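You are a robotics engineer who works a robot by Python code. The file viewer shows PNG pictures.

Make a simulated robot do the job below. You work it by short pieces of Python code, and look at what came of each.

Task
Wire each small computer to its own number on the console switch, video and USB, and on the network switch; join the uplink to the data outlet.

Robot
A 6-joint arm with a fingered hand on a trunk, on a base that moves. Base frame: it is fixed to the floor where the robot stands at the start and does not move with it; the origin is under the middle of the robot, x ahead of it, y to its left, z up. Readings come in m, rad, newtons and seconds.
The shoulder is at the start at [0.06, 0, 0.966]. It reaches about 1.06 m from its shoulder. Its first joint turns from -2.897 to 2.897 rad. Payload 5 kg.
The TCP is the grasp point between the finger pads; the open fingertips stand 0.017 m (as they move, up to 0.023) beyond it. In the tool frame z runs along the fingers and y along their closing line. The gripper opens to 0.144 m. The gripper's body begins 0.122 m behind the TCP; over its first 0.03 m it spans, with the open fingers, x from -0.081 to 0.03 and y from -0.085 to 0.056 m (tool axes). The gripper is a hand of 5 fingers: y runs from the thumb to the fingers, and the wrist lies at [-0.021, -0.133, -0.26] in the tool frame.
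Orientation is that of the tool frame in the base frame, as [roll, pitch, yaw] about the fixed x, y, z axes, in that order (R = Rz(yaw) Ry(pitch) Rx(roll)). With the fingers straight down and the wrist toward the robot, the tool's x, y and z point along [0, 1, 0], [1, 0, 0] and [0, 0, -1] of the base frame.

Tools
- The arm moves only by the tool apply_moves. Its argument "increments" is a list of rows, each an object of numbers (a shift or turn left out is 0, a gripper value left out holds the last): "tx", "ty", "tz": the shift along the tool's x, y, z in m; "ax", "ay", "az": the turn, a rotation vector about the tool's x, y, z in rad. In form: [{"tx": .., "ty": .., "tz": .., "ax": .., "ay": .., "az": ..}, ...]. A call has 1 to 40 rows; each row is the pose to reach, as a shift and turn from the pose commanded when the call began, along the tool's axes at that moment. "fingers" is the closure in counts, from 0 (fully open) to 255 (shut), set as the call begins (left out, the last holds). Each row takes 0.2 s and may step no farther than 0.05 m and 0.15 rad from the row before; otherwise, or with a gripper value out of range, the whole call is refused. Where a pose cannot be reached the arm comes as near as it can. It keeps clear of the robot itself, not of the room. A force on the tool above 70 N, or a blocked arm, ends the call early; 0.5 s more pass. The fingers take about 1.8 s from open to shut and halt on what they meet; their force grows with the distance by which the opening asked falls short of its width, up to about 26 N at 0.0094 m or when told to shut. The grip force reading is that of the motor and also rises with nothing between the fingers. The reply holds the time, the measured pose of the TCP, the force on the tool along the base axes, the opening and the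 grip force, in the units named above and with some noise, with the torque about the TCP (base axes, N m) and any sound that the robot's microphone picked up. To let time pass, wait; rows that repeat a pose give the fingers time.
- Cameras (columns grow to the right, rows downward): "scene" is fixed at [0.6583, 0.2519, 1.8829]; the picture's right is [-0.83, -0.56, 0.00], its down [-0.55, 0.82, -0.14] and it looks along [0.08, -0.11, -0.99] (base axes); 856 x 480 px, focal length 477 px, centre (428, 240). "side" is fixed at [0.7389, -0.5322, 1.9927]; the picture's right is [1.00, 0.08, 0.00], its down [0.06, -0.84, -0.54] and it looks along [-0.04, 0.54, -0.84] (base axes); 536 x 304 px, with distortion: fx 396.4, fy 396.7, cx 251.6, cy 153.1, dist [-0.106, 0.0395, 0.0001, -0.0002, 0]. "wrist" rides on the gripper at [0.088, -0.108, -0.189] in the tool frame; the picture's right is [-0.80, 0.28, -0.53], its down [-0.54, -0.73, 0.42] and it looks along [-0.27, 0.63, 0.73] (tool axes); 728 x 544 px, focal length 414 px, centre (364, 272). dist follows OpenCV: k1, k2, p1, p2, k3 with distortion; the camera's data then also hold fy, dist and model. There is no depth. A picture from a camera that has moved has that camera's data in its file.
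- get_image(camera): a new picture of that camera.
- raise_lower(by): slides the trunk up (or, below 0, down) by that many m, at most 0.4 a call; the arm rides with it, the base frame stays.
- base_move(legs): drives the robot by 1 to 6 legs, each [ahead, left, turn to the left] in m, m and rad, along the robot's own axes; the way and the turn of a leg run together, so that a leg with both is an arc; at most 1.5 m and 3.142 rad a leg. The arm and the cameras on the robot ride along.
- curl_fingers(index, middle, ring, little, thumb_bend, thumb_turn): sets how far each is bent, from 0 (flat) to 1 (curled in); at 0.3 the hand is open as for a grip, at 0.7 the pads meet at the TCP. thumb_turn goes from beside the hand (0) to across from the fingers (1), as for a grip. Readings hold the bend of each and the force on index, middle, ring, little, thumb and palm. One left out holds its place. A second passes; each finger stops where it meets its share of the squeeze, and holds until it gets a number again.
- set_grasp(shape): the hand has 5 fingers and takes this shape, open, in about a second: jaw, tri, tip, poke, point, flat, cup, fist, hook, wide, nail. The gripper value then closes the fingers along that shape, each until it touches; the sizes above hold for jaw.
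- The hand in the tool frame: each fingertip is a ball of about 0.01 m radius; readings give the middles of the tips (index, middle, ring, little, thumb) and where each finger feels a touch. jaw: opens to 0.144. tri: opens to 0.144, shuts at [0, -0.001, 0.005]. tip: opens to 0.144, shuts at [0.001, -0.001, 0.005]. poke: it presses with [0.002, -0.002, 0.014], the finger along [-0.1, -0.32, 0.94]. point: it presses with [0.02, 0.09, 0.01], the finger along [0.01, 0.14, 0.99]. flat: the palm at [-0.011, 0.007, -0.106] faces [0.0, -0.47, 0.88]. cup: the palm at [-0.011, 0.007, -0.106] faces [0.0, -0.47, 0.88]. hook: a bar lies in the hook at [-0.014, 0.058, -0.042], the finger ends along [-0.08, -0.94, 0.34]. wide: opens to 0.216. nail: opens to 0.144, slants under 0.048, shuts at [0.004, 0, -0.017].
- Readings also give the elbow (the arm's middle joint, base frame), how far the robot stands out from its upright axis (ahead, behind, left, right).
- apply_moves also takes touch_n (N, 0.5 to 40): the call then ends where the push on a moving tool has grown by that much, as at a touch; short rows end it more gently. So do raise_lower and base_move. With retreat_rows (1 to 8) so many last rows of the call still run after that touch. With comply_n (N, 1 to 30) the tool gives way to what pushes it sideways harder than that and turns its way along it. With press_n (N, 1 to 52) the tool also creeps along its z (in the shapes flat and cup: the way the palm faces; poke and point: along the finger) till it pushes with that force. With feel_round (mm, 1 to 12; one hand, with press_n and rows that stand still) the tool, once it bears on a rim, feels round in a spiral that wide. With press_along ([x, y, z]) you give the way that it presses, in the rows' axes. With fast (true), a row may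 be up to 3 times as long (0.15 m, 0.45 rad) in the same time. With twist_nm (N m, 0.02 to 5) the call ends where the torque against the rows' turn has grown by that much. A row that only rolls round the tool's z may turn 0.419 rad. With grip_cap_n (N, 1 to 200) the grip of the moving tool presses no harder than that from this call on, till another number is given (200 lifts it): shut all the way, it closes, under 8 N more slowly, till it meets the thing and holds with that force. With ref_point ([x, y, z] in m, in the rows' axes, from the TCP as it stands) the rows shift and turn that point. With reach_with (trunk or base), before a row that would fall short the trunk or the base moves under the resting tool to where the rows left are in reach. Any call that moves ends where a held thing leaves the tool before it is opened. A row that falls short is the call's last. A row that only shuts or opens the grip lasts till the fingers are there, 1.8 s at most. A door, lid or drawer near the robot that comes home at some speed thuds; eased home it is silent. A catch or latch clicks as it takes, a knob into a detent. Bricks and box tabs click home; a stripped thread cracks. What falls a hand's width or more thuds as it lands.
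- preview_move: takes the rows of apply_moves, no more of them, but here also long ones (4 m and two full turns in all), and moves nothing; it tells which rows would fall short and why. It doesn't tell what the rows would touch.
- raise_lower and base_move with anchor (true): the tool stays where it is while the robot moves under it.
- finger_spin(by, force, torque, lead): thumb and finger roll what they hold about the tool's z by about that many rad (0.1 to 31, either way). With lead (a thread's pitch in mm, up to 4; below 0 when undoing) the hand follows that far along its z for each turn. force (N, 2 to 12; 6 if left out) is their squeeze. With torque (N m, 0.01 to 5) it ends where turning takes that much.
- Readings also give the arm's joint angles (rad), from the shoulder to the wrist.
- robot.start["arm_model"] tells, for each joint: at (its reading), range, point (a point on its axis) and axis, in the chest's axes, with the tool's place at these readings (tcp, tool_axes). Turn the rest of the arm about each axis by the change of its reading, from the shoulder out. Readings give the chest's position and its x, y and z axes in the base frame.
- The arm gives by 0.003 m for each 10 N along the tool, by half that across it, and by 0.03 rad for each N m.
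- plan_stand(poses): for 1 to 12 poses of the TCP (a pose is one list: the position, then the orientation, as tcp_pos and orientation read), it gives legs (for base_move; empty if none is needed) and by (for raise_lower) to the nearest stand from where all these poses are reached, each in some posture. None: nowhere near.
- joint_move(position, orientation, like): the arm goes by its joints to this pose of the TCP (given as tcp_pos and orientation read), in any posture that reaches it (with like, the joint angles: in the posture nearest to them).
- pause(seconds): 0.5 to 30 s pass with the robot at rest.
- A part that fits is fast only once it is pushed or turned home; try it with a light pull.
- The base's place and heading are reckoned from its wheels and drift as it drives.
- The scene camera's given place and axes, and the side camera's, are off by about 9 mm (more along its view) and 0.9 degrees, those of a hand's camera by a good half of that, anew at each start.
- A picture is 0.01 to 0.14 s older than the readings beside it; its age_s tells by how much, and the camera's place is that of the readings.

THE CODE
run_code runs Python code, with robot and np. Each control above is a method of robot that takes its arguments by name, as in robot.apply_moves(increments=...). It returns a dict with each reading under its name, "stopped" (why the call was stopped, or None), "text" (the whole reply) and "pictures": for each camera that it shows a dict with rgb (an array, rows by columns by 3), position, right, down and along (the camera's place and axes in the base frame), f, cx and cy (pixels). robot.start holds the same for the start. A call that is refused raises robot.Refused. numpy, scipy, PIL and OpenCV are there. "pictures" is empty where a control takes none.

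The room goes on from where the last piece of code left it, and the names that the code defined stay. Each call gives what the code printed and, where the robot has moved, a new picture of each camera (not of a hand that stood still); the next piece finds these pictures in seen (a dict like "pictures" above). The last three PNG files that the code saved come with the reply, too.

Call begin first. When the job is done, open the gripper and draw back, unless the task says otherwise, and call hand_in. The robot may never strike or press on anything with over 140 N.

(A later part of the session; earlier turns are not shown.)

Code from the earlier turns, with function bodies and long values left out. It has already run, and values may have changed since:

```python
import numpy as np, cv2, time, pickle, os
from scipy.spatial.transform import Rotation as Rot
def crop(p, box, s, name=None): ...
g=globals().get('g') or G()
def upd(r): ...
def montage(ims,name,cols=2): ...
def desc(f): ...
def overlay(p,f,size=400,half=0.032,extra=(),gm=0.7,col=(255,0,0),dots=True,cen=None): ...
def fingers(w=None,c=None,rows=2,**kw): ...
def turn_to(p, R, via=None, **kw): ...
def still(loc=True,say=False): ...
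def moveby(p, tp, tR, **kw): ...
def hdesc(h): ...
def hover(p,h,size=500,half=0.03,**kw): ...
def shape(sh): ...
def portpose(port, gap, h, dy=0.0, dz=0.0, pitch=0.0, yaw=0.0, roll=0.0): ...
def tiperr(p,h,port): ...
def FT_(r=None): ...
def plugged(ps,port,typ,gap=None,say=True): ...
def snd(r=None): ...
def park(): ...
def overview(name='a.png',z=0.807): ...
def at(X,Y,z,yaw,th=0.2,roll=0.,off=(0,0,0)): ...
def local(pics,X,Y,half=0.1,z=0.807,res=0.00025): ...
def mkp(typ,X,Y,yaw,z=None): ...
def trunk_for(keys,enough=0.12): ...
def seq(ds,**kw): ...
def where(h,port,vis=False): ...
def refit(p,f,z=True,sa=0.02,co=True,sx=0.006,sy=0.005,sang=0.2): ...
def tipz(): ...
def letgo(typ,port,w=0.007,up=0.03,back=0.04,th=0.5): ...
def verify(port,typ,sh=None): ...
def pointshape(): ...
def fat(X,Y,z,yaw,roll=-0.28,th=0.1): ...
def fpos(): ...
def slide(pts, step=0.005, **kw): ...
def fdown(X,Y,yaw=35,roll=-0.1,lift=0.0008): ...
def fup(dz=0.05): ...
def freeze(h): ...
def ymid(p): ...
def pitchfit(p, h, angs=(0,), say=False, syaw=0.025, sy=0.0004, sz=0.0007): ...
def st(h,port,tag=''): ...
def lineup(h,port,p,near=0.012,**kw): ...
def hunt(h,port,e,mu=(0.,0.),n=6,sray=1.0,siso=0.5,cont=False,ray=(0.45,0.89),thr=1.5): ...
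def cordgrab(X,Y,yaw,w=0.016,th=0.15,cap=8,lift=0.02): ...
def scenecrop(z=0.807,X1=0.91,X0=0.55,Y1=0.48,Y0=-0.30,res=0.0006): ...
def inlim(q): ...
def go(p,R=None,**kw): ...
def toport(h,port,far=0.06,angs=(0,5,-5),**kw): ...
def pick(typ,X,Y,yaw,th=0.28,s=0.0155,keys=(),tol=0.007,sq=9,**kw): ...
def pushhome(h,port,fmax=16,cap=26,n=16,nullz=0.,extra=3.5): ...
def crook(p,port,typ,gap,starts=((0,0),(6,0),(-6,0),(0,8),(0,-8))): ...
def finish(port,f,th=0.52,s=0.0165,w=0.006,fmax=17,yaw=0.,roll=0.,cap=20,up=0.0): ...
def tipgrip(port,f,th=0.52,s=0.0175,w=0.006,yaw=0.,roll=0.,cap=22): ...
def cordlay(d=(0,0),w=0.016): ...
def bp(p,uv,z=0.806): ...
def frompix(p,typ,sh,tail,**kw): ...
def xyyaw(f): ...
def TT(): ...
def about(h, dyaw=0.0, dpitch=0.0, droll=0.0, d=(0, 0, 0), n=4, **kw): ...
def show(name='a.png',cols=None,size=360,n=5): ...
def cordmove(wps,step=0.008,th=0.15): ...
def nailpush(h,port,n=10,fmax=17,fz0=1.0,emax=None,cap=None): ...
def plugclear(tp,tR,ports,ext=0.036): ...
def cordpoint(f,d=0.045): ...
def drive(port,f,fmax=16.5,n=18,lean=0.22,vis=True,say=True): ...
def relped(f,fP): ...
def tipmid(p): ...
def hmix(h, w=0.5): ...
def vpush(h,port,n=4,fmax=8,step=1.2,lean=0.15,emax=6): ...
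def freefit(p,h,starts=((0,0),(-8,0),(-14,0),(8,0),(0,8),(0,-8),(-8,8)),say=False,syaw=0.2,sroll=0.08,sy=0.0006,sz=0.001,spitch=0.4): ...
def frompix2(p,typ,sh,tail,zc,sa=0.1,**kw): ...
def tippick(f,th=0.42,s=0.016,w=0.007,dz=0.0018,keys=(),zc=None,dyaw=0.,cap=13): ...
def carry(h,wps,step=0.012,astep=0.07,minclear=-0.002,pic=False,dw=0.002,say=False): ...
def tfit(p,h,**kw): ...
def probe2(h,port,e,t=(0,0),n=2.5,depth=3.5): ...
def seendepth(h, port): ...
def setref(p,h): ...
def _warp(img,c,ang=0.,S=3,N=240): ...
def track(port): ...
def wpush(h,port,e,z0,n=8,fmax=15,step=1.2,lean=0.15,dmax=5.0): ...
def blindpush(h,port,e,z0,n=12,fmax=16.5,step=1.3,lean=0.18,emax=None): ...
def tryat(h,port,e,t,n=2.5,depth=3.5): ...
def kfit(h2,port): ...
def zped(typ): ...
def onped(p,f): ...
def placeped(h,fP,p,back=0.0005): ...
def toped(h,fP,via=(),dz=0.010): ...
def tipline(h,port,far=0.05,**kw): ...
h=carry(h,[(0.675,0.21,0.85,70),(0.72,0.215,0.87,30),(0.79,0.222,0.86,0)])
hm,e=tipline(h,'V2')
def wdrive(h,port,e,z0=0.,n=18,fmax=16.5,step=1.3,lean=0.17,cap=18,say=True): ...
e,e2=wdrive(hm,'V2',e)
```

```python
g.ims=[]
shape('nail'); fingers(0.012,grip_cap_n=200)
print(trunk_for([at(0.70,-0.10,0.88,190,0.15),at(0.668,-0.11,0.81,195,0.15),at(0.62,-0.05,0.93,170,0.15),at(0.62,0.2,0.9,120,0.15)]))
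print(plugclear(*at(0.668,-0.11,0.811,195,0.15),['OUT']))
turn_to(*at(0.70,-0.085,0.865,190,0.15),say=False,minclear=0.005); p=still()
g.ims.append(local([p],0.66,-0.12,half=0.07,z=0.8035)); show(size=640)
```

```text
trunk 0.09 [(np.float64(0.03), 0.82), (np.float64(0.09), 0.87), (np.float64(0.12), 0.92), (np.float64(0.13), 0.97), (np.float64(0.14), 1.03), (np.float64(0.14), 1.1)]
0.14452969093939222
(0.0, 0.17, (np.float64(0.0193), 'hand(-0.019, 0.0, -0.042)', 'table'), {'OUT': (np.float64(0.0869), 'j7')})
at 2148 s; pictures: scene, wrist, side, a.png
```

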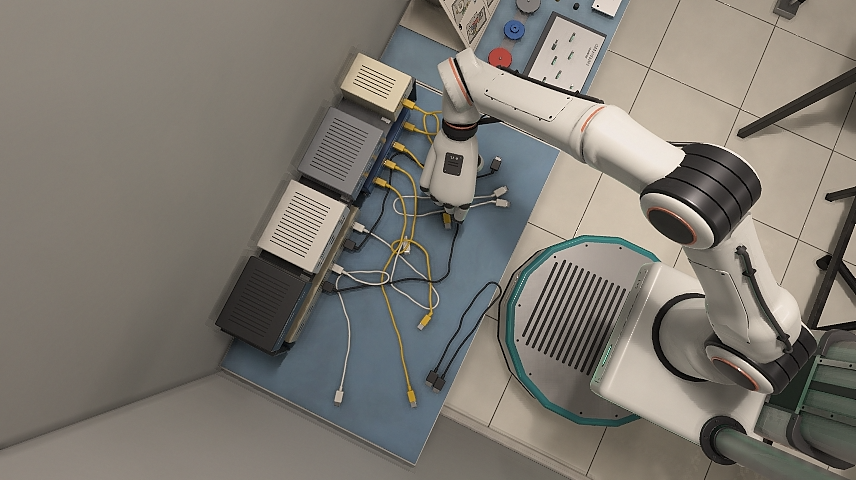

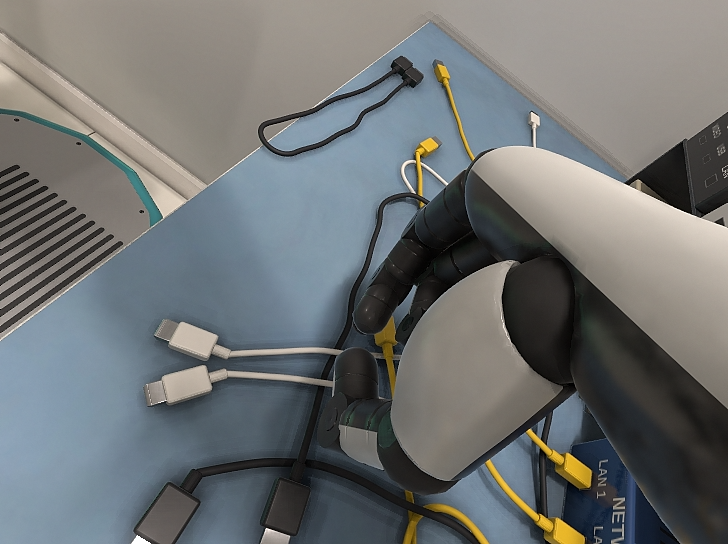

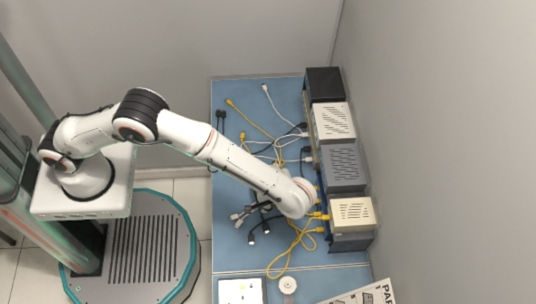

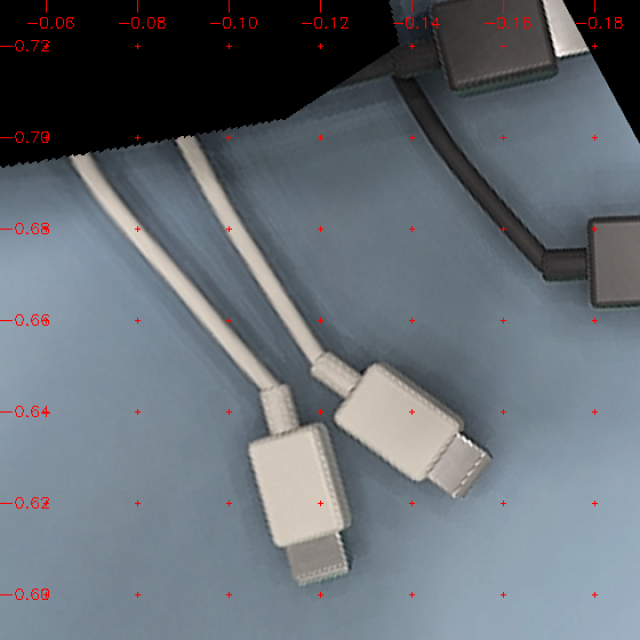

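```python
g.ims=[]
go(g.p+[0,0,0.02],minclear=0,say=False); pointshape()
for yw in (160,175,190): print(yw,plugclear(*fat(0.612,-0.138,0.811,yw,-0.1),['OUT'])[:3])
fdown(0.612,-0.138,178)
slide([(0.624,-0.132),(0.632,-0.124),(0.633,-0.07)],step=0.004,touch_n=5); print(FT_().round(1),fpos())
slide([(0.633,-0.076)]); fup(0.035)
p=still(); g.ims.append(local([p],0.64,-0.11,half=0.08,z=0.805)); show(size=560)
```

```text
160 (0.0, 0.23, (np.float64(0.0145), 'hand(0.012, -0.045, -0.11)', 'other'))
175 (0.0, 0.11, (np.float64(0.0116), 'hand(0.012, -0.045, -0.11)', 'other'))
190 (0.0, -0.05, (np.float64(-0.0061), 'j6', 'card'))
finger down [ 0.6111 -0.1372  0.8102] [-0.2 -0.3  0.9]
[ 0.2 -0.3  1.2] [ 0.6332 -0.0681  0.8102]
at 2164 s; pictures: scene, wrist, side, a.png
```

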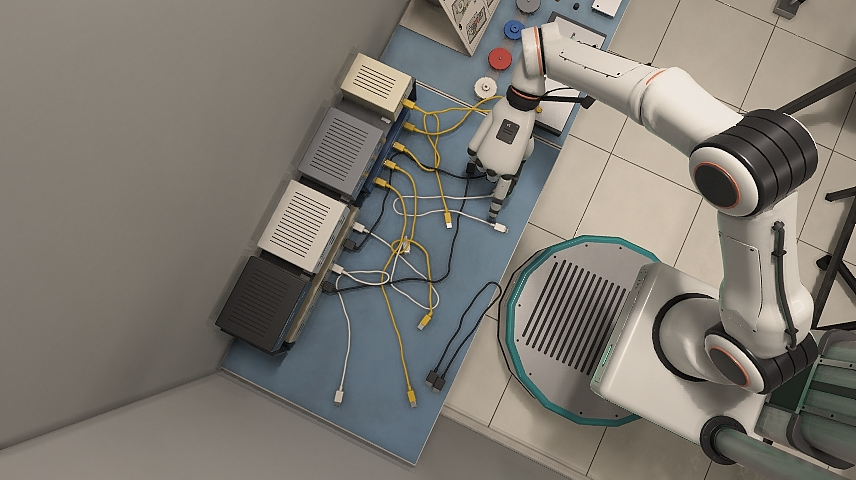

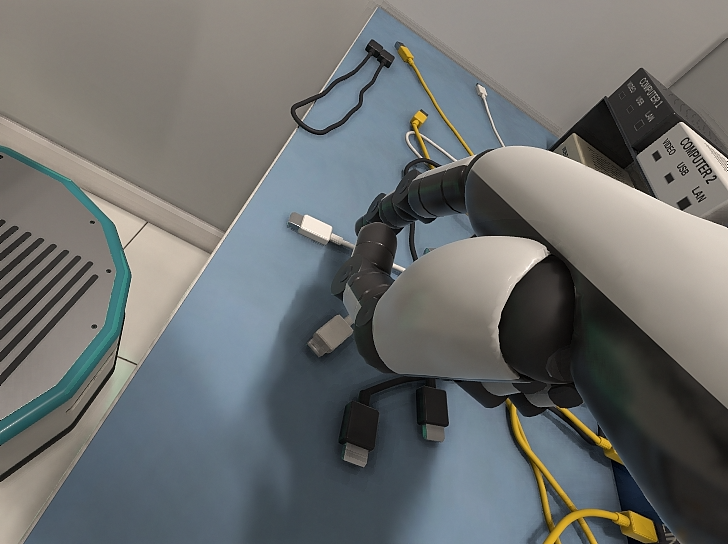

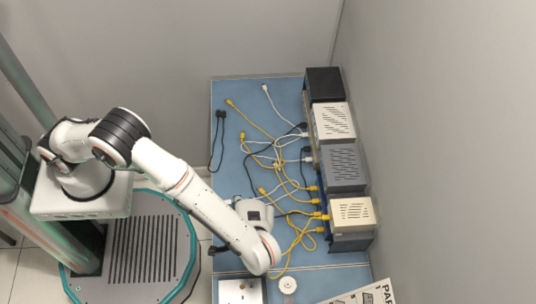

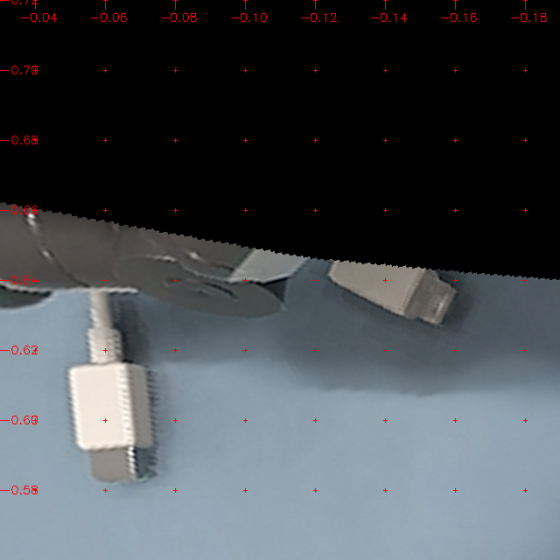

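```python
g.ims=[]
fdown(0.648,-0.169,165)
slide([(0.633,-0.160),(0.624,-0.151),(0.618,-0.142)],step=0.003,touch_n=5); print(FT_().round(1),fpos())
slide([(0.619,-0.147)]); fup(0.06)
shape('nail'); fingers(0.024,grip_cap_n=200)
turn_to(*at(0.66,-0.115,0.85,180,0.15),say=False,minclear=0.005); p=still()
g.ims.append(local([p],0.63,-0.11,half=0.07,z=0.805)); show(size=500)
```

```text
Traceback (most recent call last):
  File "code238", line 2, in <module>
    fdown(0.648,-0.169,165)
    ~~~~~^^^^^^^^^^^^^^^^^^
RuntimeError: path not ok {'q': array([ 0.7184,  0.879 ,  0.    ,  1.4362,  0.1532,  1.6041, -2.7841]), 'err': 0.0, 'lim': 0.218, 'jump': 0.017, 'clear': (np.float64(-0.0032), 'hand(0.02, -0.03, -0.075)', 'other')}
at 2165 s; pictures: scene, wrist, side
```

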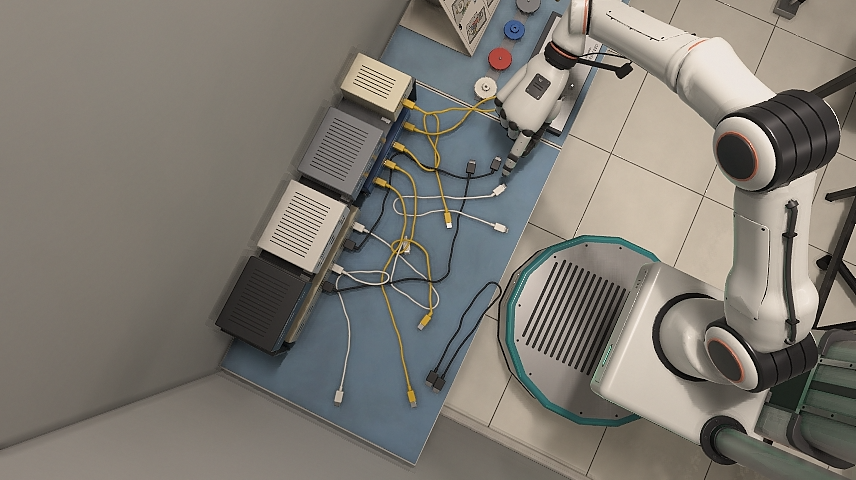

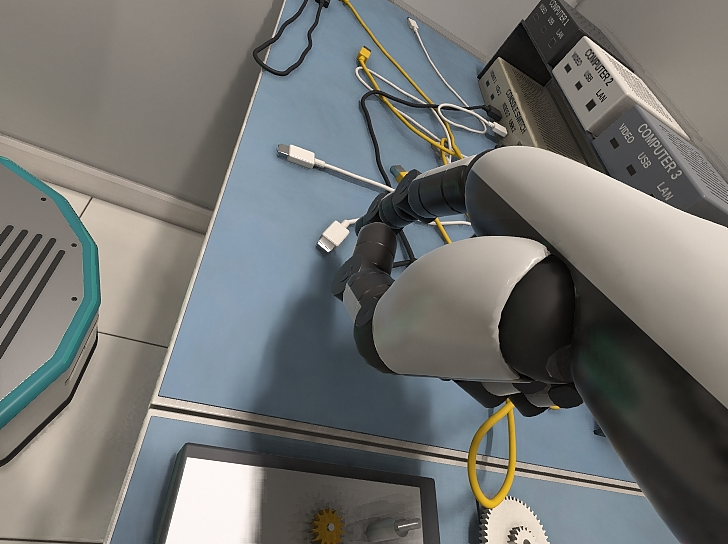

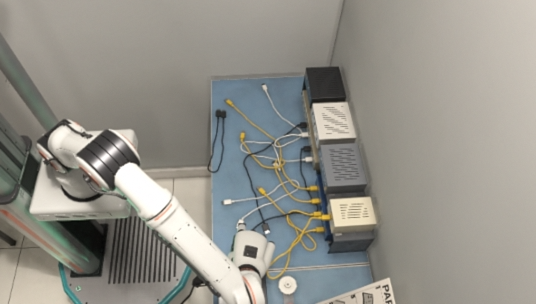

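```python
g.ims=[]
go(*fat(0.66,-0.10,0.90,165,-0.1),say=False,minclear=0.0)
print(trunk_for([fat(0.70,-0.05,0.92,90,-0.1),fat(0.648,-0.169,0.86,-5,-0.1),fat(0.618,-0.142,0.81,-5,-0.1)],enough=0.1))
turn_to(*fat(0.74,-0.08,0.93,90,-0.1),say=False,minclear=0.005); turn_to(*fat(0.66,-0.16,0.87,-5,-0.1),say=False,minclear=0.005)
fdown(0.648,-0.169,-5)
slide([(0.633,-0.160),(0.624,-0.151),(0.618,-0.142)],step=0.003,touch_n=5); print(FT_().round(1),fpos())
slide([(0.619,-0.147)]); fup(0.06)
p=still(); g.ims.append(local([p],0.64,-0.12,half=0.07,z=0.805)); show(size=500)
```

```text
trunk -0.93 [(np.float64(-0.07), 0.82), (np.float64(-0.05), 0.87), (np.float64(-0.01), 0.92), (np.float64(0.06), 0.97), (np.float64(-0.04), 1.03), (np.float64(-0.93), 1.1)]
0.05625642352599862
finger down [ 0.6501 -0.1672  0.8107] [0.8 0.4 1.4]
[ 0.1 -0.1  0.5] [ 0.6172 -0.1415  0.8111]
at 2190 s; pictures: scene, wrist, side, a.png
```

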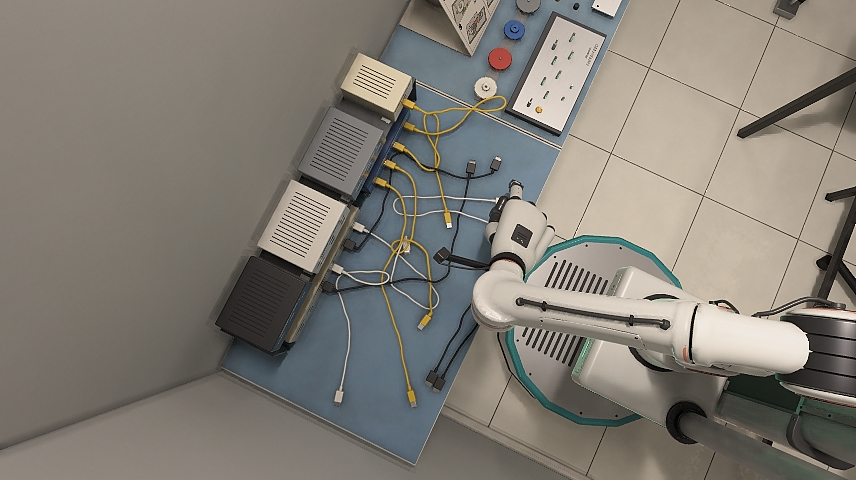

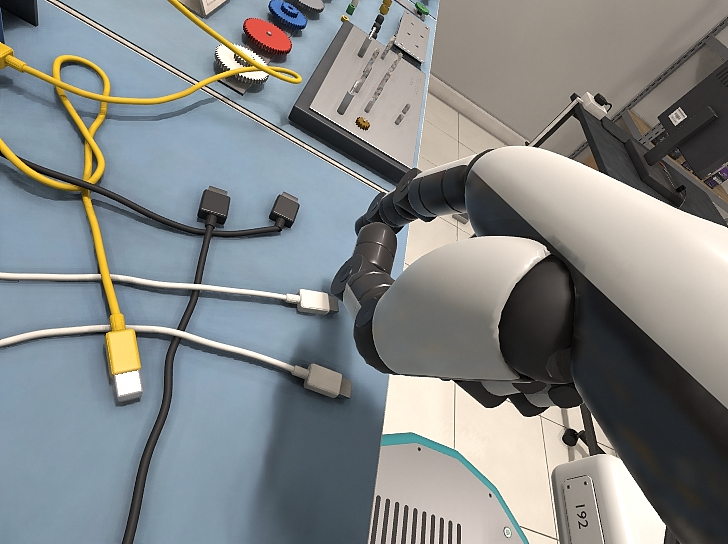

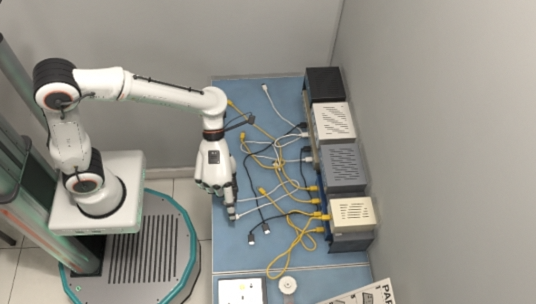

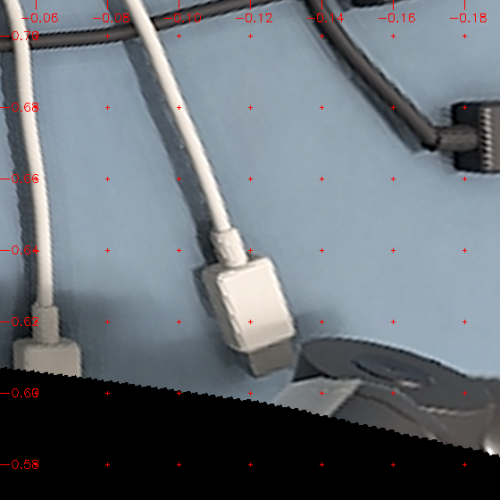

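```python
g.ims=[]
turn_to(*fat(0.70,-0.12,0.92,-5,-0.1),say=False,minclear=0.005)
shape('nail'); fingers(0.024,grip_cap_n=200)
print(trunk_for([at(0.72,0.0,0.92,90,0.15),at(0.63,-0.118,0.86,195,0.15),at(0.63,-0.118,0.81,195,0.15),at(0.60,0.0,0.90,160,0.15),at(0.623,0.353,0.83,132,0.15)],enough=0.1))
turn_to(*at(0.72,0.0,0.92,90,0.15),say=False,minclear=0.005); turn_to(*at(0.65,-0.105,0.86,192,0.15),say=False,minclear=0.005); p=still()
f=refit(p,mkp('W',0.613,-0.122,195),sx=0.006,sy=0.006,sang=0.25); print(desc(f))
h=pick('W',*xyyaw(f),th=0.15,s=0.0135,sq=0)
show(n=4)
```

```text
trunk 0.09 [(np.float64(-0.08), 0.82), (np.float64(0.0), 0.87), (np.float64(0.06), 0.92), (np.float64(0.09), 0.97), (np.float64(0.11), 1.03), (np.float64(-0.05), 1.1)]
0.11386032974471157
W pos [ 0.6155 -0.1225  0.8047] yaw/pitch/roll [-158.1   -0.     0.3] n 1 rms 0.15 sd [0.09 0.16 0.28]
trunk -0.01 [(np.float64(-0.18), 0.82), (np.float64(-0.13), 0.87), (np.float64(-0.06), 0.92), (np.float64(-0.01), 0.97), (np.float64(0.02), 1.03), (np.float64(0.04), 1.1)]
trunk 0.04
hover W pos [ 0.6163 -0.1229  0.8048] yaw/pitch/roll [-158.1    0.7   -0.6] n 1 rms 0.18 sd [0.12 0.2  0.28] moved 0.0009 0.02 edge 58 loc None w 0.0235
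down t 2217.2 ballz [10.6 10.6] touch-tip [[-6.9, 27.1, -7.3], None] ff 3.3 0.0 F [-0.2 -0.8  2.4] w 0.025 [3.3, 0.0, 0.1, 0.0, 0.0, 0.0]
height fix -0.0015
open  W tilt 9.0 yaw -0.2 roll 0.3 pinch(mm) [-14.2  -0.8   6.3] tip [25.3 -0.9 -7.2] rms 0.14 sd [0.11 0.2  0.28 0.94 0.94 0.61]
shut  W tilt 9.0 yaw -1.3 roll -1.0 pinch(mm) [-13.8  -0.3   6.4] tip [24.9 -0.8 -7.1] rms 0.17 sd [0.19 0.26 0.38 1.4  1.14 0.71] 
 t 2220.2 ballz [ 9.3 10.4] touch-tip [[-0.3, -6.8, 3.0], [-2.2, 8.3, 4.6]] ff 8.8 10.1 F [ 0.5 -0.1  2.8] w 0.0107
held  W tilt 8.2 yaw -1.8 roll -1.6 pinch(mm) [-13.9  -0.4   6.6] tip [25.1 -1.  -7.1] rms 0.22 sd [0.22 0.33 0.5  1.44 1.01 0.59] ff 7.6 7.2 w 0.0098
t 2222.0 ballz [19.9 21. ] touch-tip [[-0.8, -8.6, 2.0], [-0.5, 8.2, 3.3]] ff 7.6 7.2 F [ 0.2  0.  -0.1] w 0.0098
at 2222 s; pictures: scene, wrist, side, a.png
```

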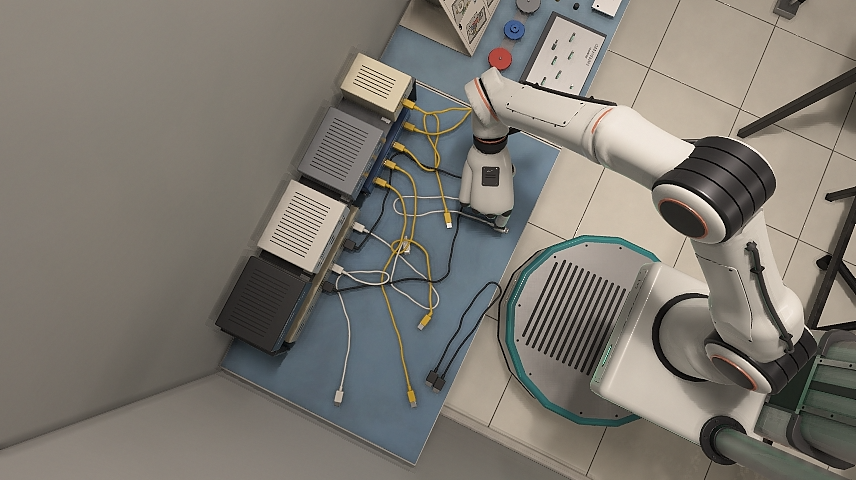

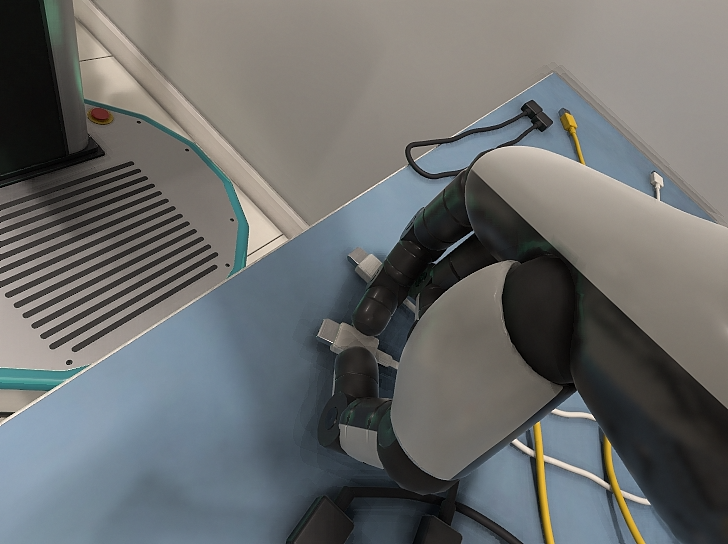

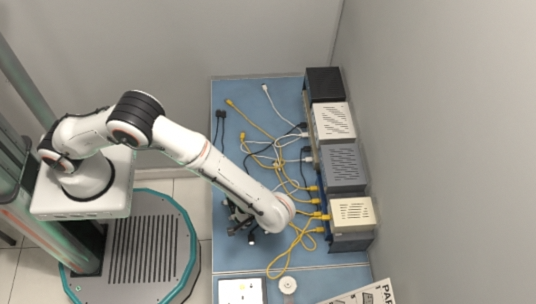

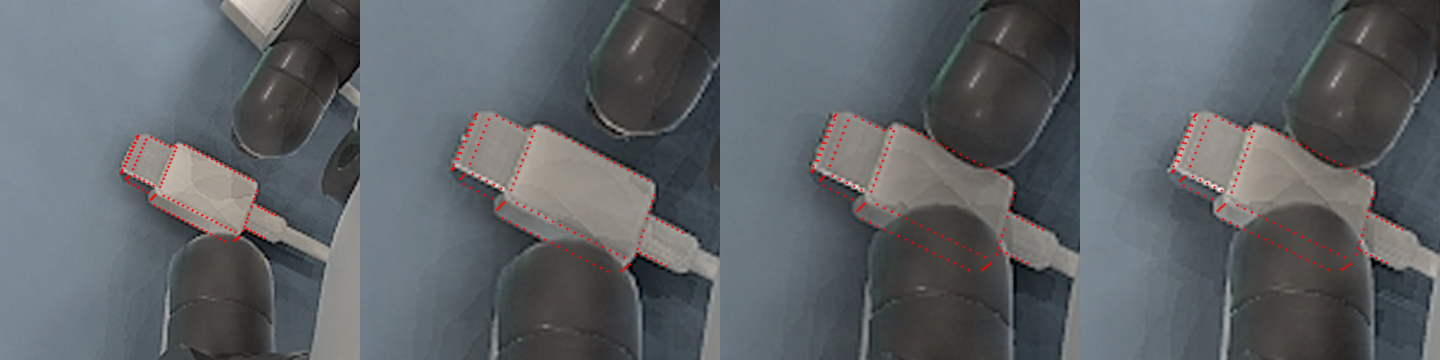

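```python
g.ims=[]
h=carry(h,[(0.61,-0.10,0.85,192),(0.60,0.0,0.862,168)],step=0.008,astep=0.05); assert not g.lost
p0=g.p.copy(); upd(robot.raise_lower(by=float(0.92-g.cp[2]),anchor=True)); print((g.p-p0).round(4),g.cp,tipz())
h=carry(h,[(0.61,0.12,0.86,145),(0.625,0.24,0.85,130)],step=0.008,astep=0.05); assert not g.lost
p=still(); h1=pitchfit(p,h); print(hdesc(h1)[:90]); g.ims.append(hover(p,h1))
fP=refit(p,mkp('Y',0.6135,0.364,132),sx=0.008,sy=0.008,sang=0.3); print(desc(fP)); g.ims.append(overlay(p,fP,500,0.04))
show(n=4)
```

```text
[0.6, 0.0, 0.862, 168.0] t 2226.3 ballz [68.1 70.2] touch-tip [[-1.0, -7.6, 2.0], [-0.1, 8.2, 3.5]] ff 7.5 7.1 F [ 0.8 -0.3 -0.2] w 0.0098
[0.0005 0.     0.0004] [0.1184 0.0083 0.921 ] t 2229.6 ballz [68.5 70.7] touch-tip [[-1.1, -8.6, 2.8], [-0.7, 7.8, 3.8]] ff 7.5 7.1 F [ 0.6  0.3 -0.1] w 0.0098
  [0.625, 0.24, 0.85, 130.0] t 2236.6 ballz [54.6 56.7] touch-tip [[-3.9, -7.9, 6.0], [-3.6, 7.9, 7.2]] ff 8.0 8.5 F [ 0.9 -1.6 -0.5] w 0.01
W tilt 8.1 yaw -1.5 roll -2.4 pinch(mm) [-14.4  -0.8   7.2] tip [25.6 -1.1 -6.6] rms 0.16 
Y pos [0.6136 0.3635 0.8059] yaw/pitch/roll [131.2  -0.5   0.3] n 1 rms 0.28 sd [0.13 0.21 0.27]
at 2237 s; pictures: scene, wrist, side, a.png
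```

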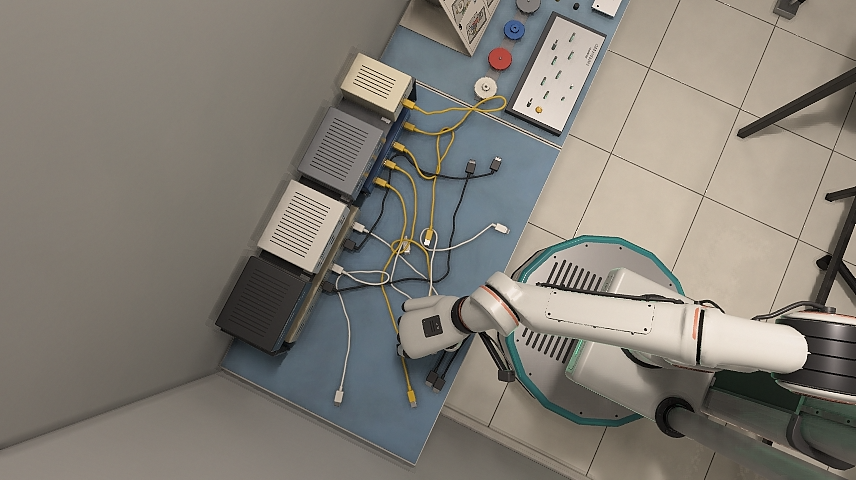

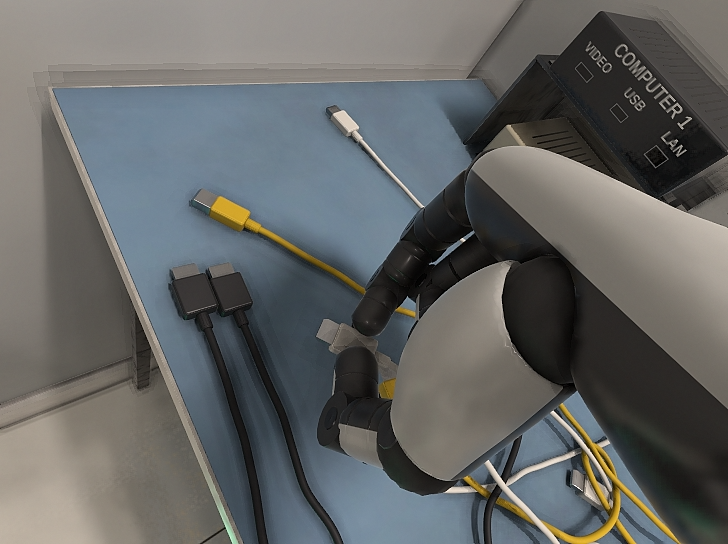

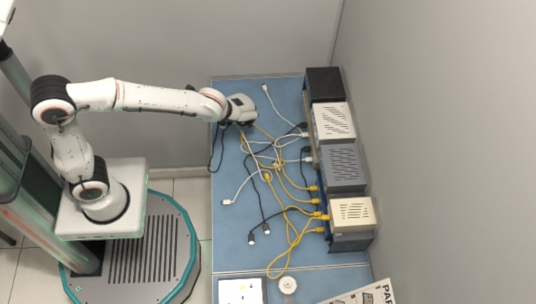

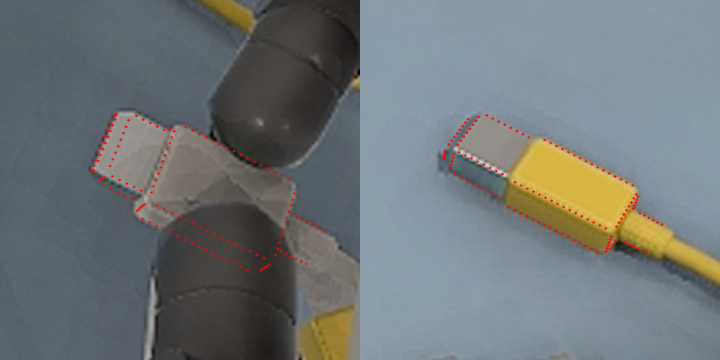

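```python
g.ims=[]
h=carry(h,[(0.635,0.21,0.845,120)],step=0.006,astep=0.05)
s=robot.get_image(camera='scene')['pictures']['scene']
montage([crop(s,(385,150,515,310),6)],'a.png',1)
```

```text
[0.635, 0.21, 0.845, 120.0] t 2238.8 ballz [49.5 51.7] touch-tip [[-4.3, -8.4, 5.8], [-3.4, 7.4, 8.5]] ff 8.1 8.3 F [ 0.3  0.9 -0.9] w 0.01
at 2239 s; pictures: scene, wrist, side, a.png
```

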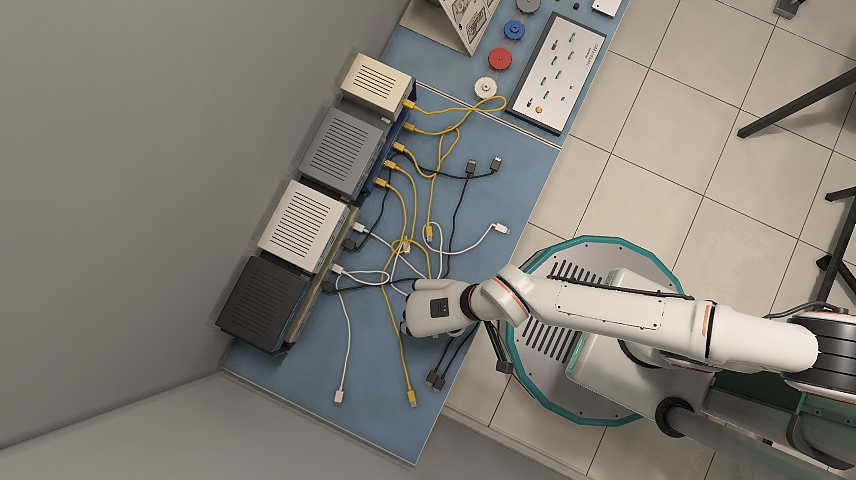

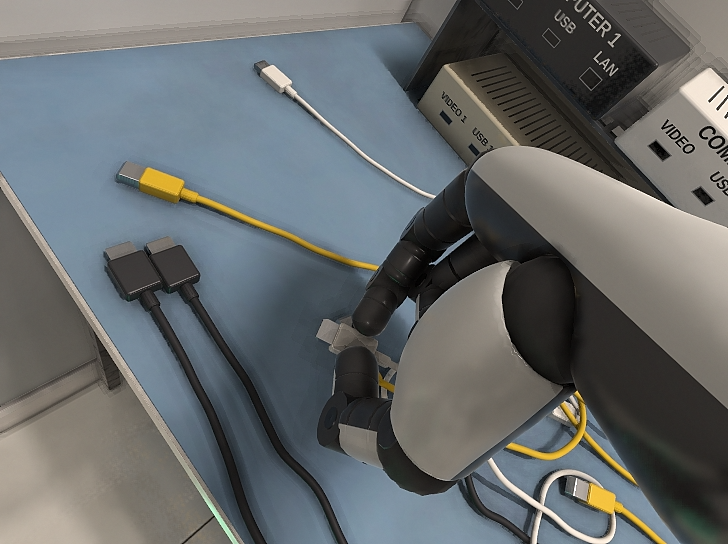

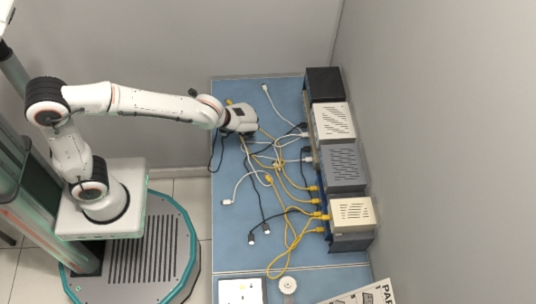

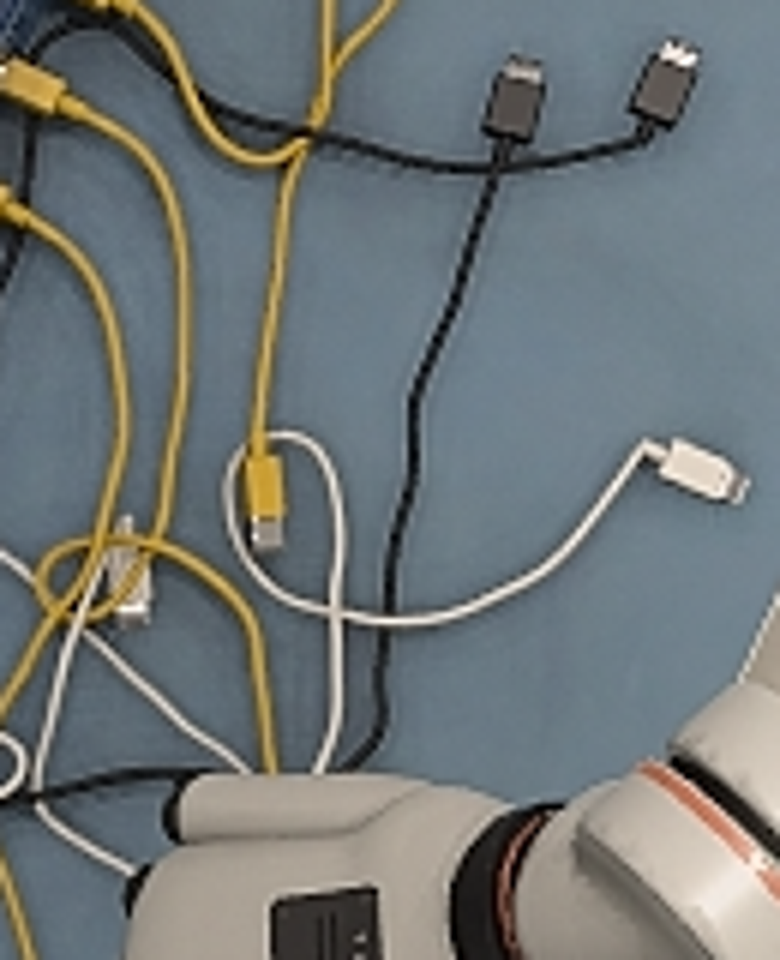

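```python
g.ims=[]
h=carry(h,[(0.65,0.16,0.842,82)],step=0.006,astep=0.05); assert not g.lost
p=still(); h=freeze(pitchfit(p,h,(0,6,-6),sz=0.0012)); print(hdesc(h)[:90]); g.ims.append(hover(p,h))
fP=refit(p,mkp('Y',0.667,0.205,78),sx=0.006,sy=0.008,sang=0.25); print(desc(fP)); g.ims.append(overlay(p,fP,500,0.04))
assert fP['rms']<0.3
h,p=toped(h,fP)
f=placeped(h,fP,p)
show(n=4)
```

```text
[0.65, 0.16, 0.842, 82.0] t 2242.1 ballz [44.  46.2] touch-tip [[-5.1, -7.6, 6.7], [-2.5, 7.6, 7.9]] ff 7.8 8.4 F [-0.4  0.2 -0.5] w 0.0096
W tilt 11.7 yaw -2.1 roll 0.8 pinch(mm) [-15.6  -1.3   8. ] tip [25.8 -2.3 -4.2] rms 0.21 
Y pos [0.667  0.2066 0.8058] yaw/pitch/roll [79.9  0.   0.4] n 1 rms 0.24 sd [0.15 0.08 0.26]
  [0.667, 0.207, 0.824, 79.875] t 2245.0 ballz [31.1 32.3] touch-tip [[-5.9, -7.2, 7.0], [-4.6, 6.5, 8.4]] ff 8.0 9.0 F [-1.   0.9  0. ] w 0.0094
W tilt 11.9 yaw -2.0 roll 1.9 pinch(mm) [-15.7  -1.1   8.2] tip [25.9 -2.2 -3.9] rms 0.24 
before on rest: along 0.0 side -1.6 up 19.0 dyaw -0.1
set t 2247.9 ballz [24.3 25.3] touch-tip [[-5.0, -6.6, 7.7], [-4.0, 7.3, 10.0]] ff 8.0 8.8 F [-0.4  0.1  0.6] w 0.0083
set    on rest: along -0.6 side 0.9 up 12.1 dyaw -0.1
open   on rest: along -0.1 side 1.9 up 8.7 dyaw 8.7 W pos [0.6651 0.2068 0.8145] yaw/pitch/roll [88.5  3.4 -0.5] n 1 rms 0.15 sd [0.17 0.13 0.26]
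at 2251 s; pictures: scene, wrist, side, a.png
```

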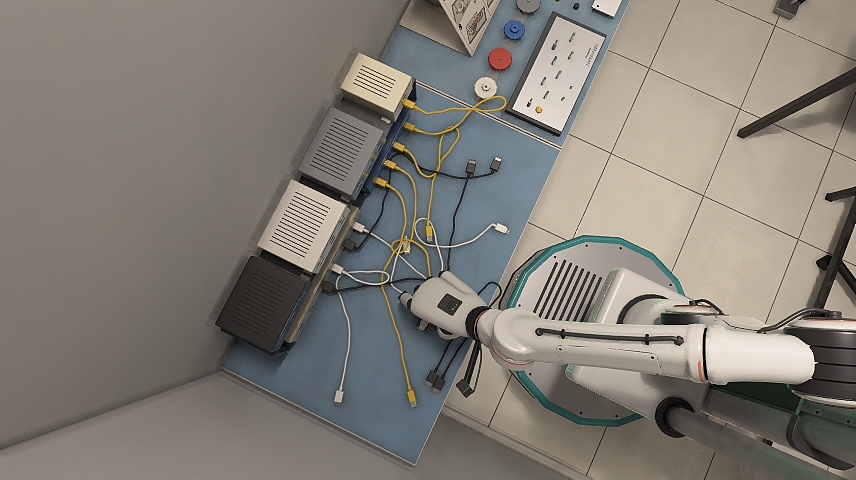

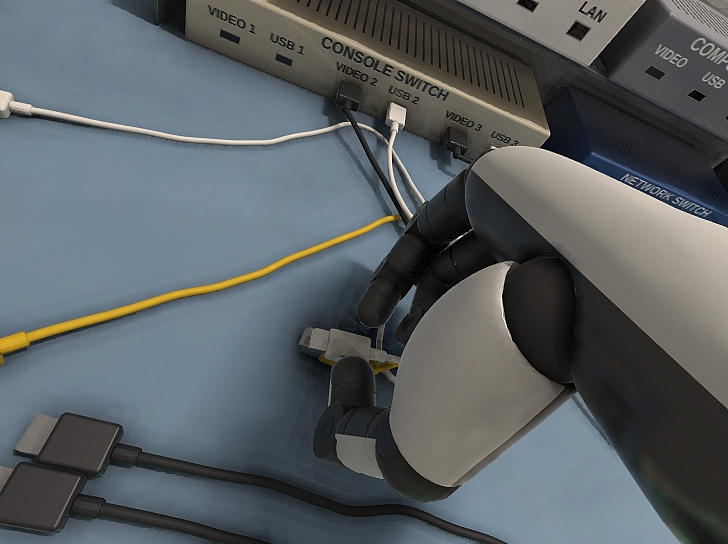

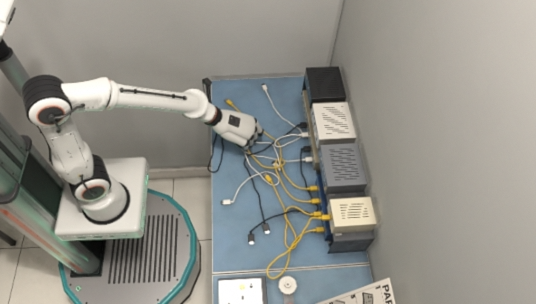

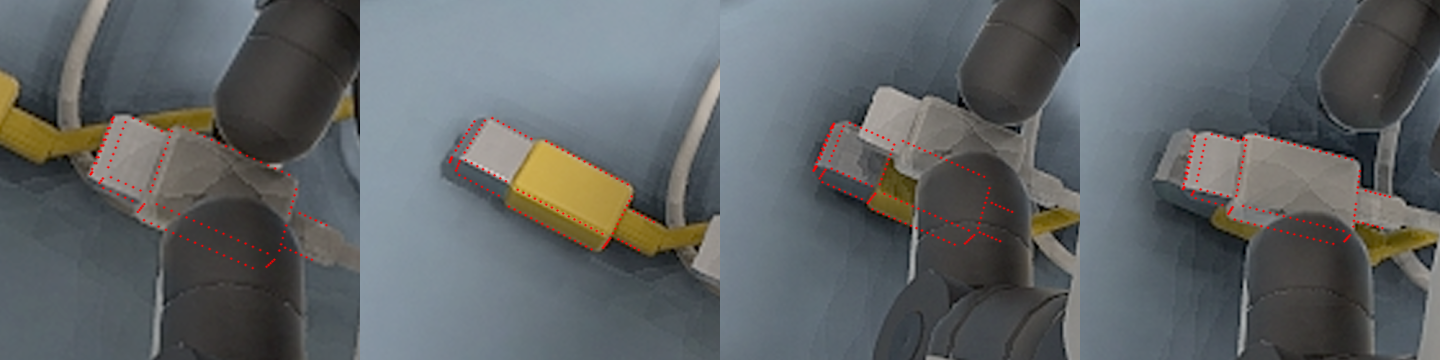

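```python
g.ims=[]
go(g.p+[0,0,0.012],step=0.004,minclear=-0.03,say=False,hold=0); go(g.p+[0,0,0.05],step=0.01,minclear=-0.03,say=False); shape('tip')
print(trunk_for([at(0.665,0.19,0.87,88,0.46),at(0.665,0.19,0.815,88,0.46),at(0.78,0.27,0.86,0,0.46)]))
h=tippick(f,th=0.46,s=0.016,dz=0.0008,zc=zped('W'),cap=13)
h=carry(h,[(0.675,0.19,0.88,80),(0.70,0.14,0.97,60),(0.715,0.12,1.04,45)],step=0.01,say=True)
s=robot.get_image(camera='scene')['pictures']['scene']; g.ims.append(crop(s,(385,150,515,310),3))
show(n=3,size=420)
```

```text
trunk -0.0 [(np.float64(0.19), 0.82), (np.float64(0.15), 0.87), (np.float64(0.0), 0.92), (np.float64(-0.08), 0.97), (np.float64(-0.71), 1.03), (np.float64(-0.85), 1.1)]
0.19350943006886961
hover W pos [0.6654 0.2073 0.8144] yaw/pitch/roll [91.   0.1  0.2] n 1 rms 0.19 sd [0.21 0.22 0.29] moved 0.0006 0.07
  pinch err [ 0.8  0.7 -0.4] t 2266.6 ballz [13.9 14.1] touch-tip [None, None] ff 0.0 0.0 F [-0.1 -0.3  0.1] w 0.0249
  pinch err [ 0.5 -0.1  0. ] t 2267.8 ballz [14.2 14.4] touch-tip [None, None] ff 0.1 0.0 F [0.1 0.2 0.5] w 0.0249
open  W tilt 26.7 yaw 0.5 roll 0.4 pinch(mm) [-15.3  -0.6   0.3] tip [21.7 -0.4 16.2] rms 0.16 sd [0.18 0.13 0.28 1.12 1.35 0.84]
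  shut t 2269.6 ballz [13.2 15.5] touch-tip [[0.7, -7.9, -1.1], [-0.5, 8.9, 0.1]] ff 3.4 3.2 F [-0.2 -0.1  0.1] w 0.0131
  up   t 2270.7 ballz [20.2 22.5] touch-tip [[0.4, -7.6, -0.9], [-0.5, 9.7, 0.3]] ff 3.2 3.3 F [ 0.7 -0.4 -0.3] w 0.0131
held  W tilt 25.5 yaw -2.9 roll 1.5 pinch(mm) [-15.5   0.3  -0.7] tip [22.5 -1.  15. ] rms 0.15 sd [0.22 0.28 0.41 1.4  1.48 0.94] t 2272.1 ballz [21.8 22.5] touch-tip [[-0.4, -7.1, 0.9], [-0.4, 8.4, -0.2]] ff 11.1 11.0 F [ 0.   0.2 -0.1] w 0.0134 [0.001, 0.0148, 0.0045] [0.0005, -0.0163, 0.0037]
   pinch in plug [-15.2   0.6   0.4]
  [0.675, 0.19, 0.88, 80.0] t 2273.8 ballz [80.3 80. ] touch-tip [[-0.2, -6.6, 0.1], [-0.9, 8.2, 0.6]] ff 11.2 11.1 F [ 0.1 -0.6 -0.5] w 0.0134
  [0.7, 0.14, 0.97, 60.0] t 2276.3 ballz [169.  168.6] touch-tip [[-0.2, -6.9, 1.2], [-0.5, 8.2, 0.4]] ff 10.9 10.8 F [-0.3  0.2 -0.6] w 0.0131
  [0.715, 0.12, 1.04, 45.0] t 2278.4 ballz [239.1 238.6] touch-tip [[-0.5, -6.9, 0.5], [0.7, 7.6, 0.8]] ff 11.1 10.8 F [ 0.8 -1.  -0.1] w 0.013
at 2279 s; pictures: scene, wrist, side, a.png
```

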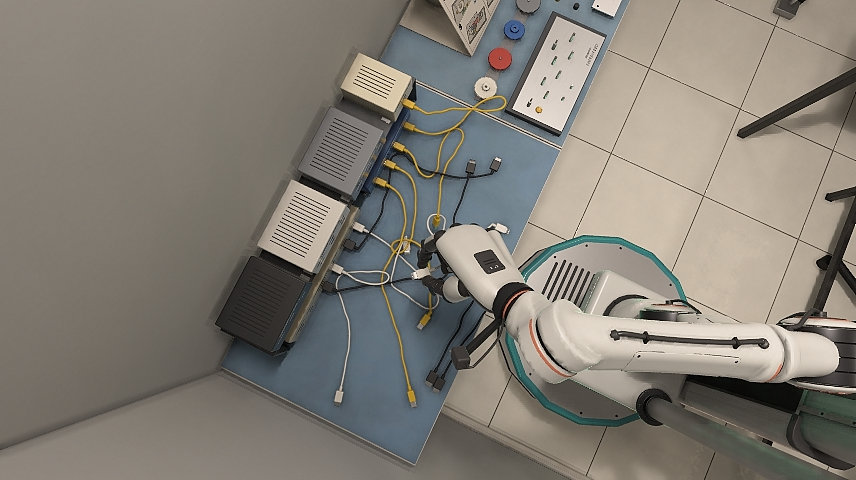

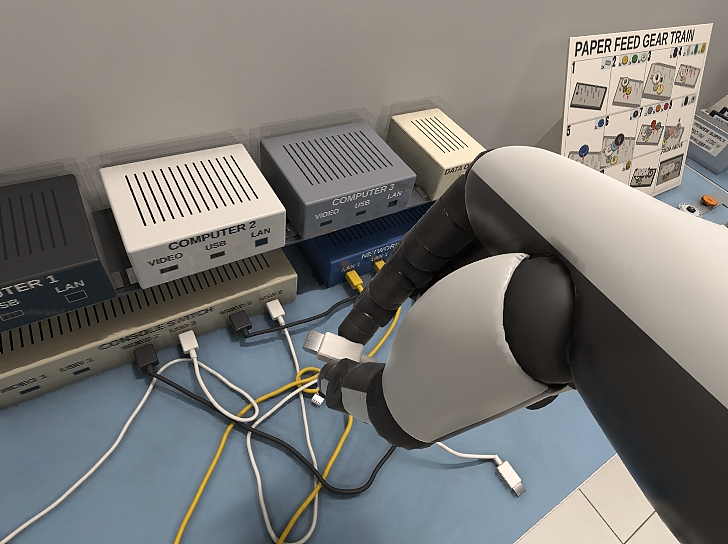

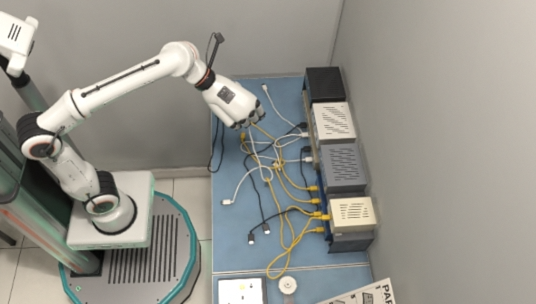

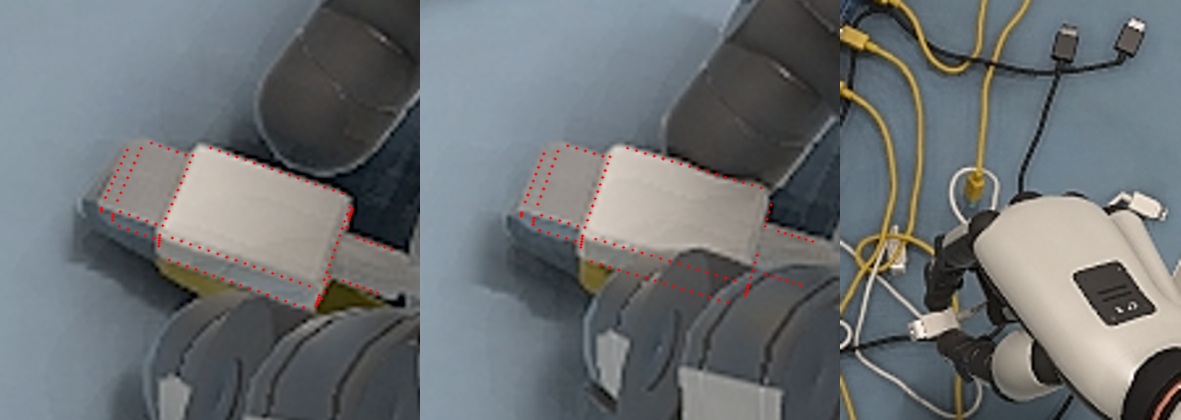

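```python
g.ims=[]
for wp in [(0.72,0.18,1.0,35),(0.73,0.23,0.96,25),(0.745,0.26,0.93,15)]:
    h=carry(h,[wp],step=0.006); s=robot.get_image(camera='scene')['pictures']['scene']; g.ims.append(crop(s,(385,150,515,310),3))
    if g.lost or np.linalg.norm(FT_())>2.8: break
show(n=3,size=420)
```

```text
[0.72, 0.18, 1.0, 35.0] t 2284.5 ballz [200.8 200.3] touch-tip [[-0.6, -7.2, 0.4], [0.0, 6.9, 1.3]] ff 11.4 11.2 F [ 0.7 -0.2 -1. ] w 0.0113
  [0.73, 0.23, 0.96, 25.0] t 2287.4 ballz [160.  159.9] touch-tip [[-0.6, -6.4, -0.3], [0.1, 7.9, 0.4]] ff 11.9 11.7 F [-0.7 -0.4 -0.1] w 0.0123
  [0.745, 0.26, 0.93, 15.0] t 2289.5 ballz [128.5 128.2] touch-tip [[-1.2, -6.9, 0.6], [0.2, 7.8, -0.1]] ff 11.8 11.6 F [ 0.2 -0.4 -0.1] w 0.0124
at 2290 s; pictures: scene, wrist, side, a.png
```

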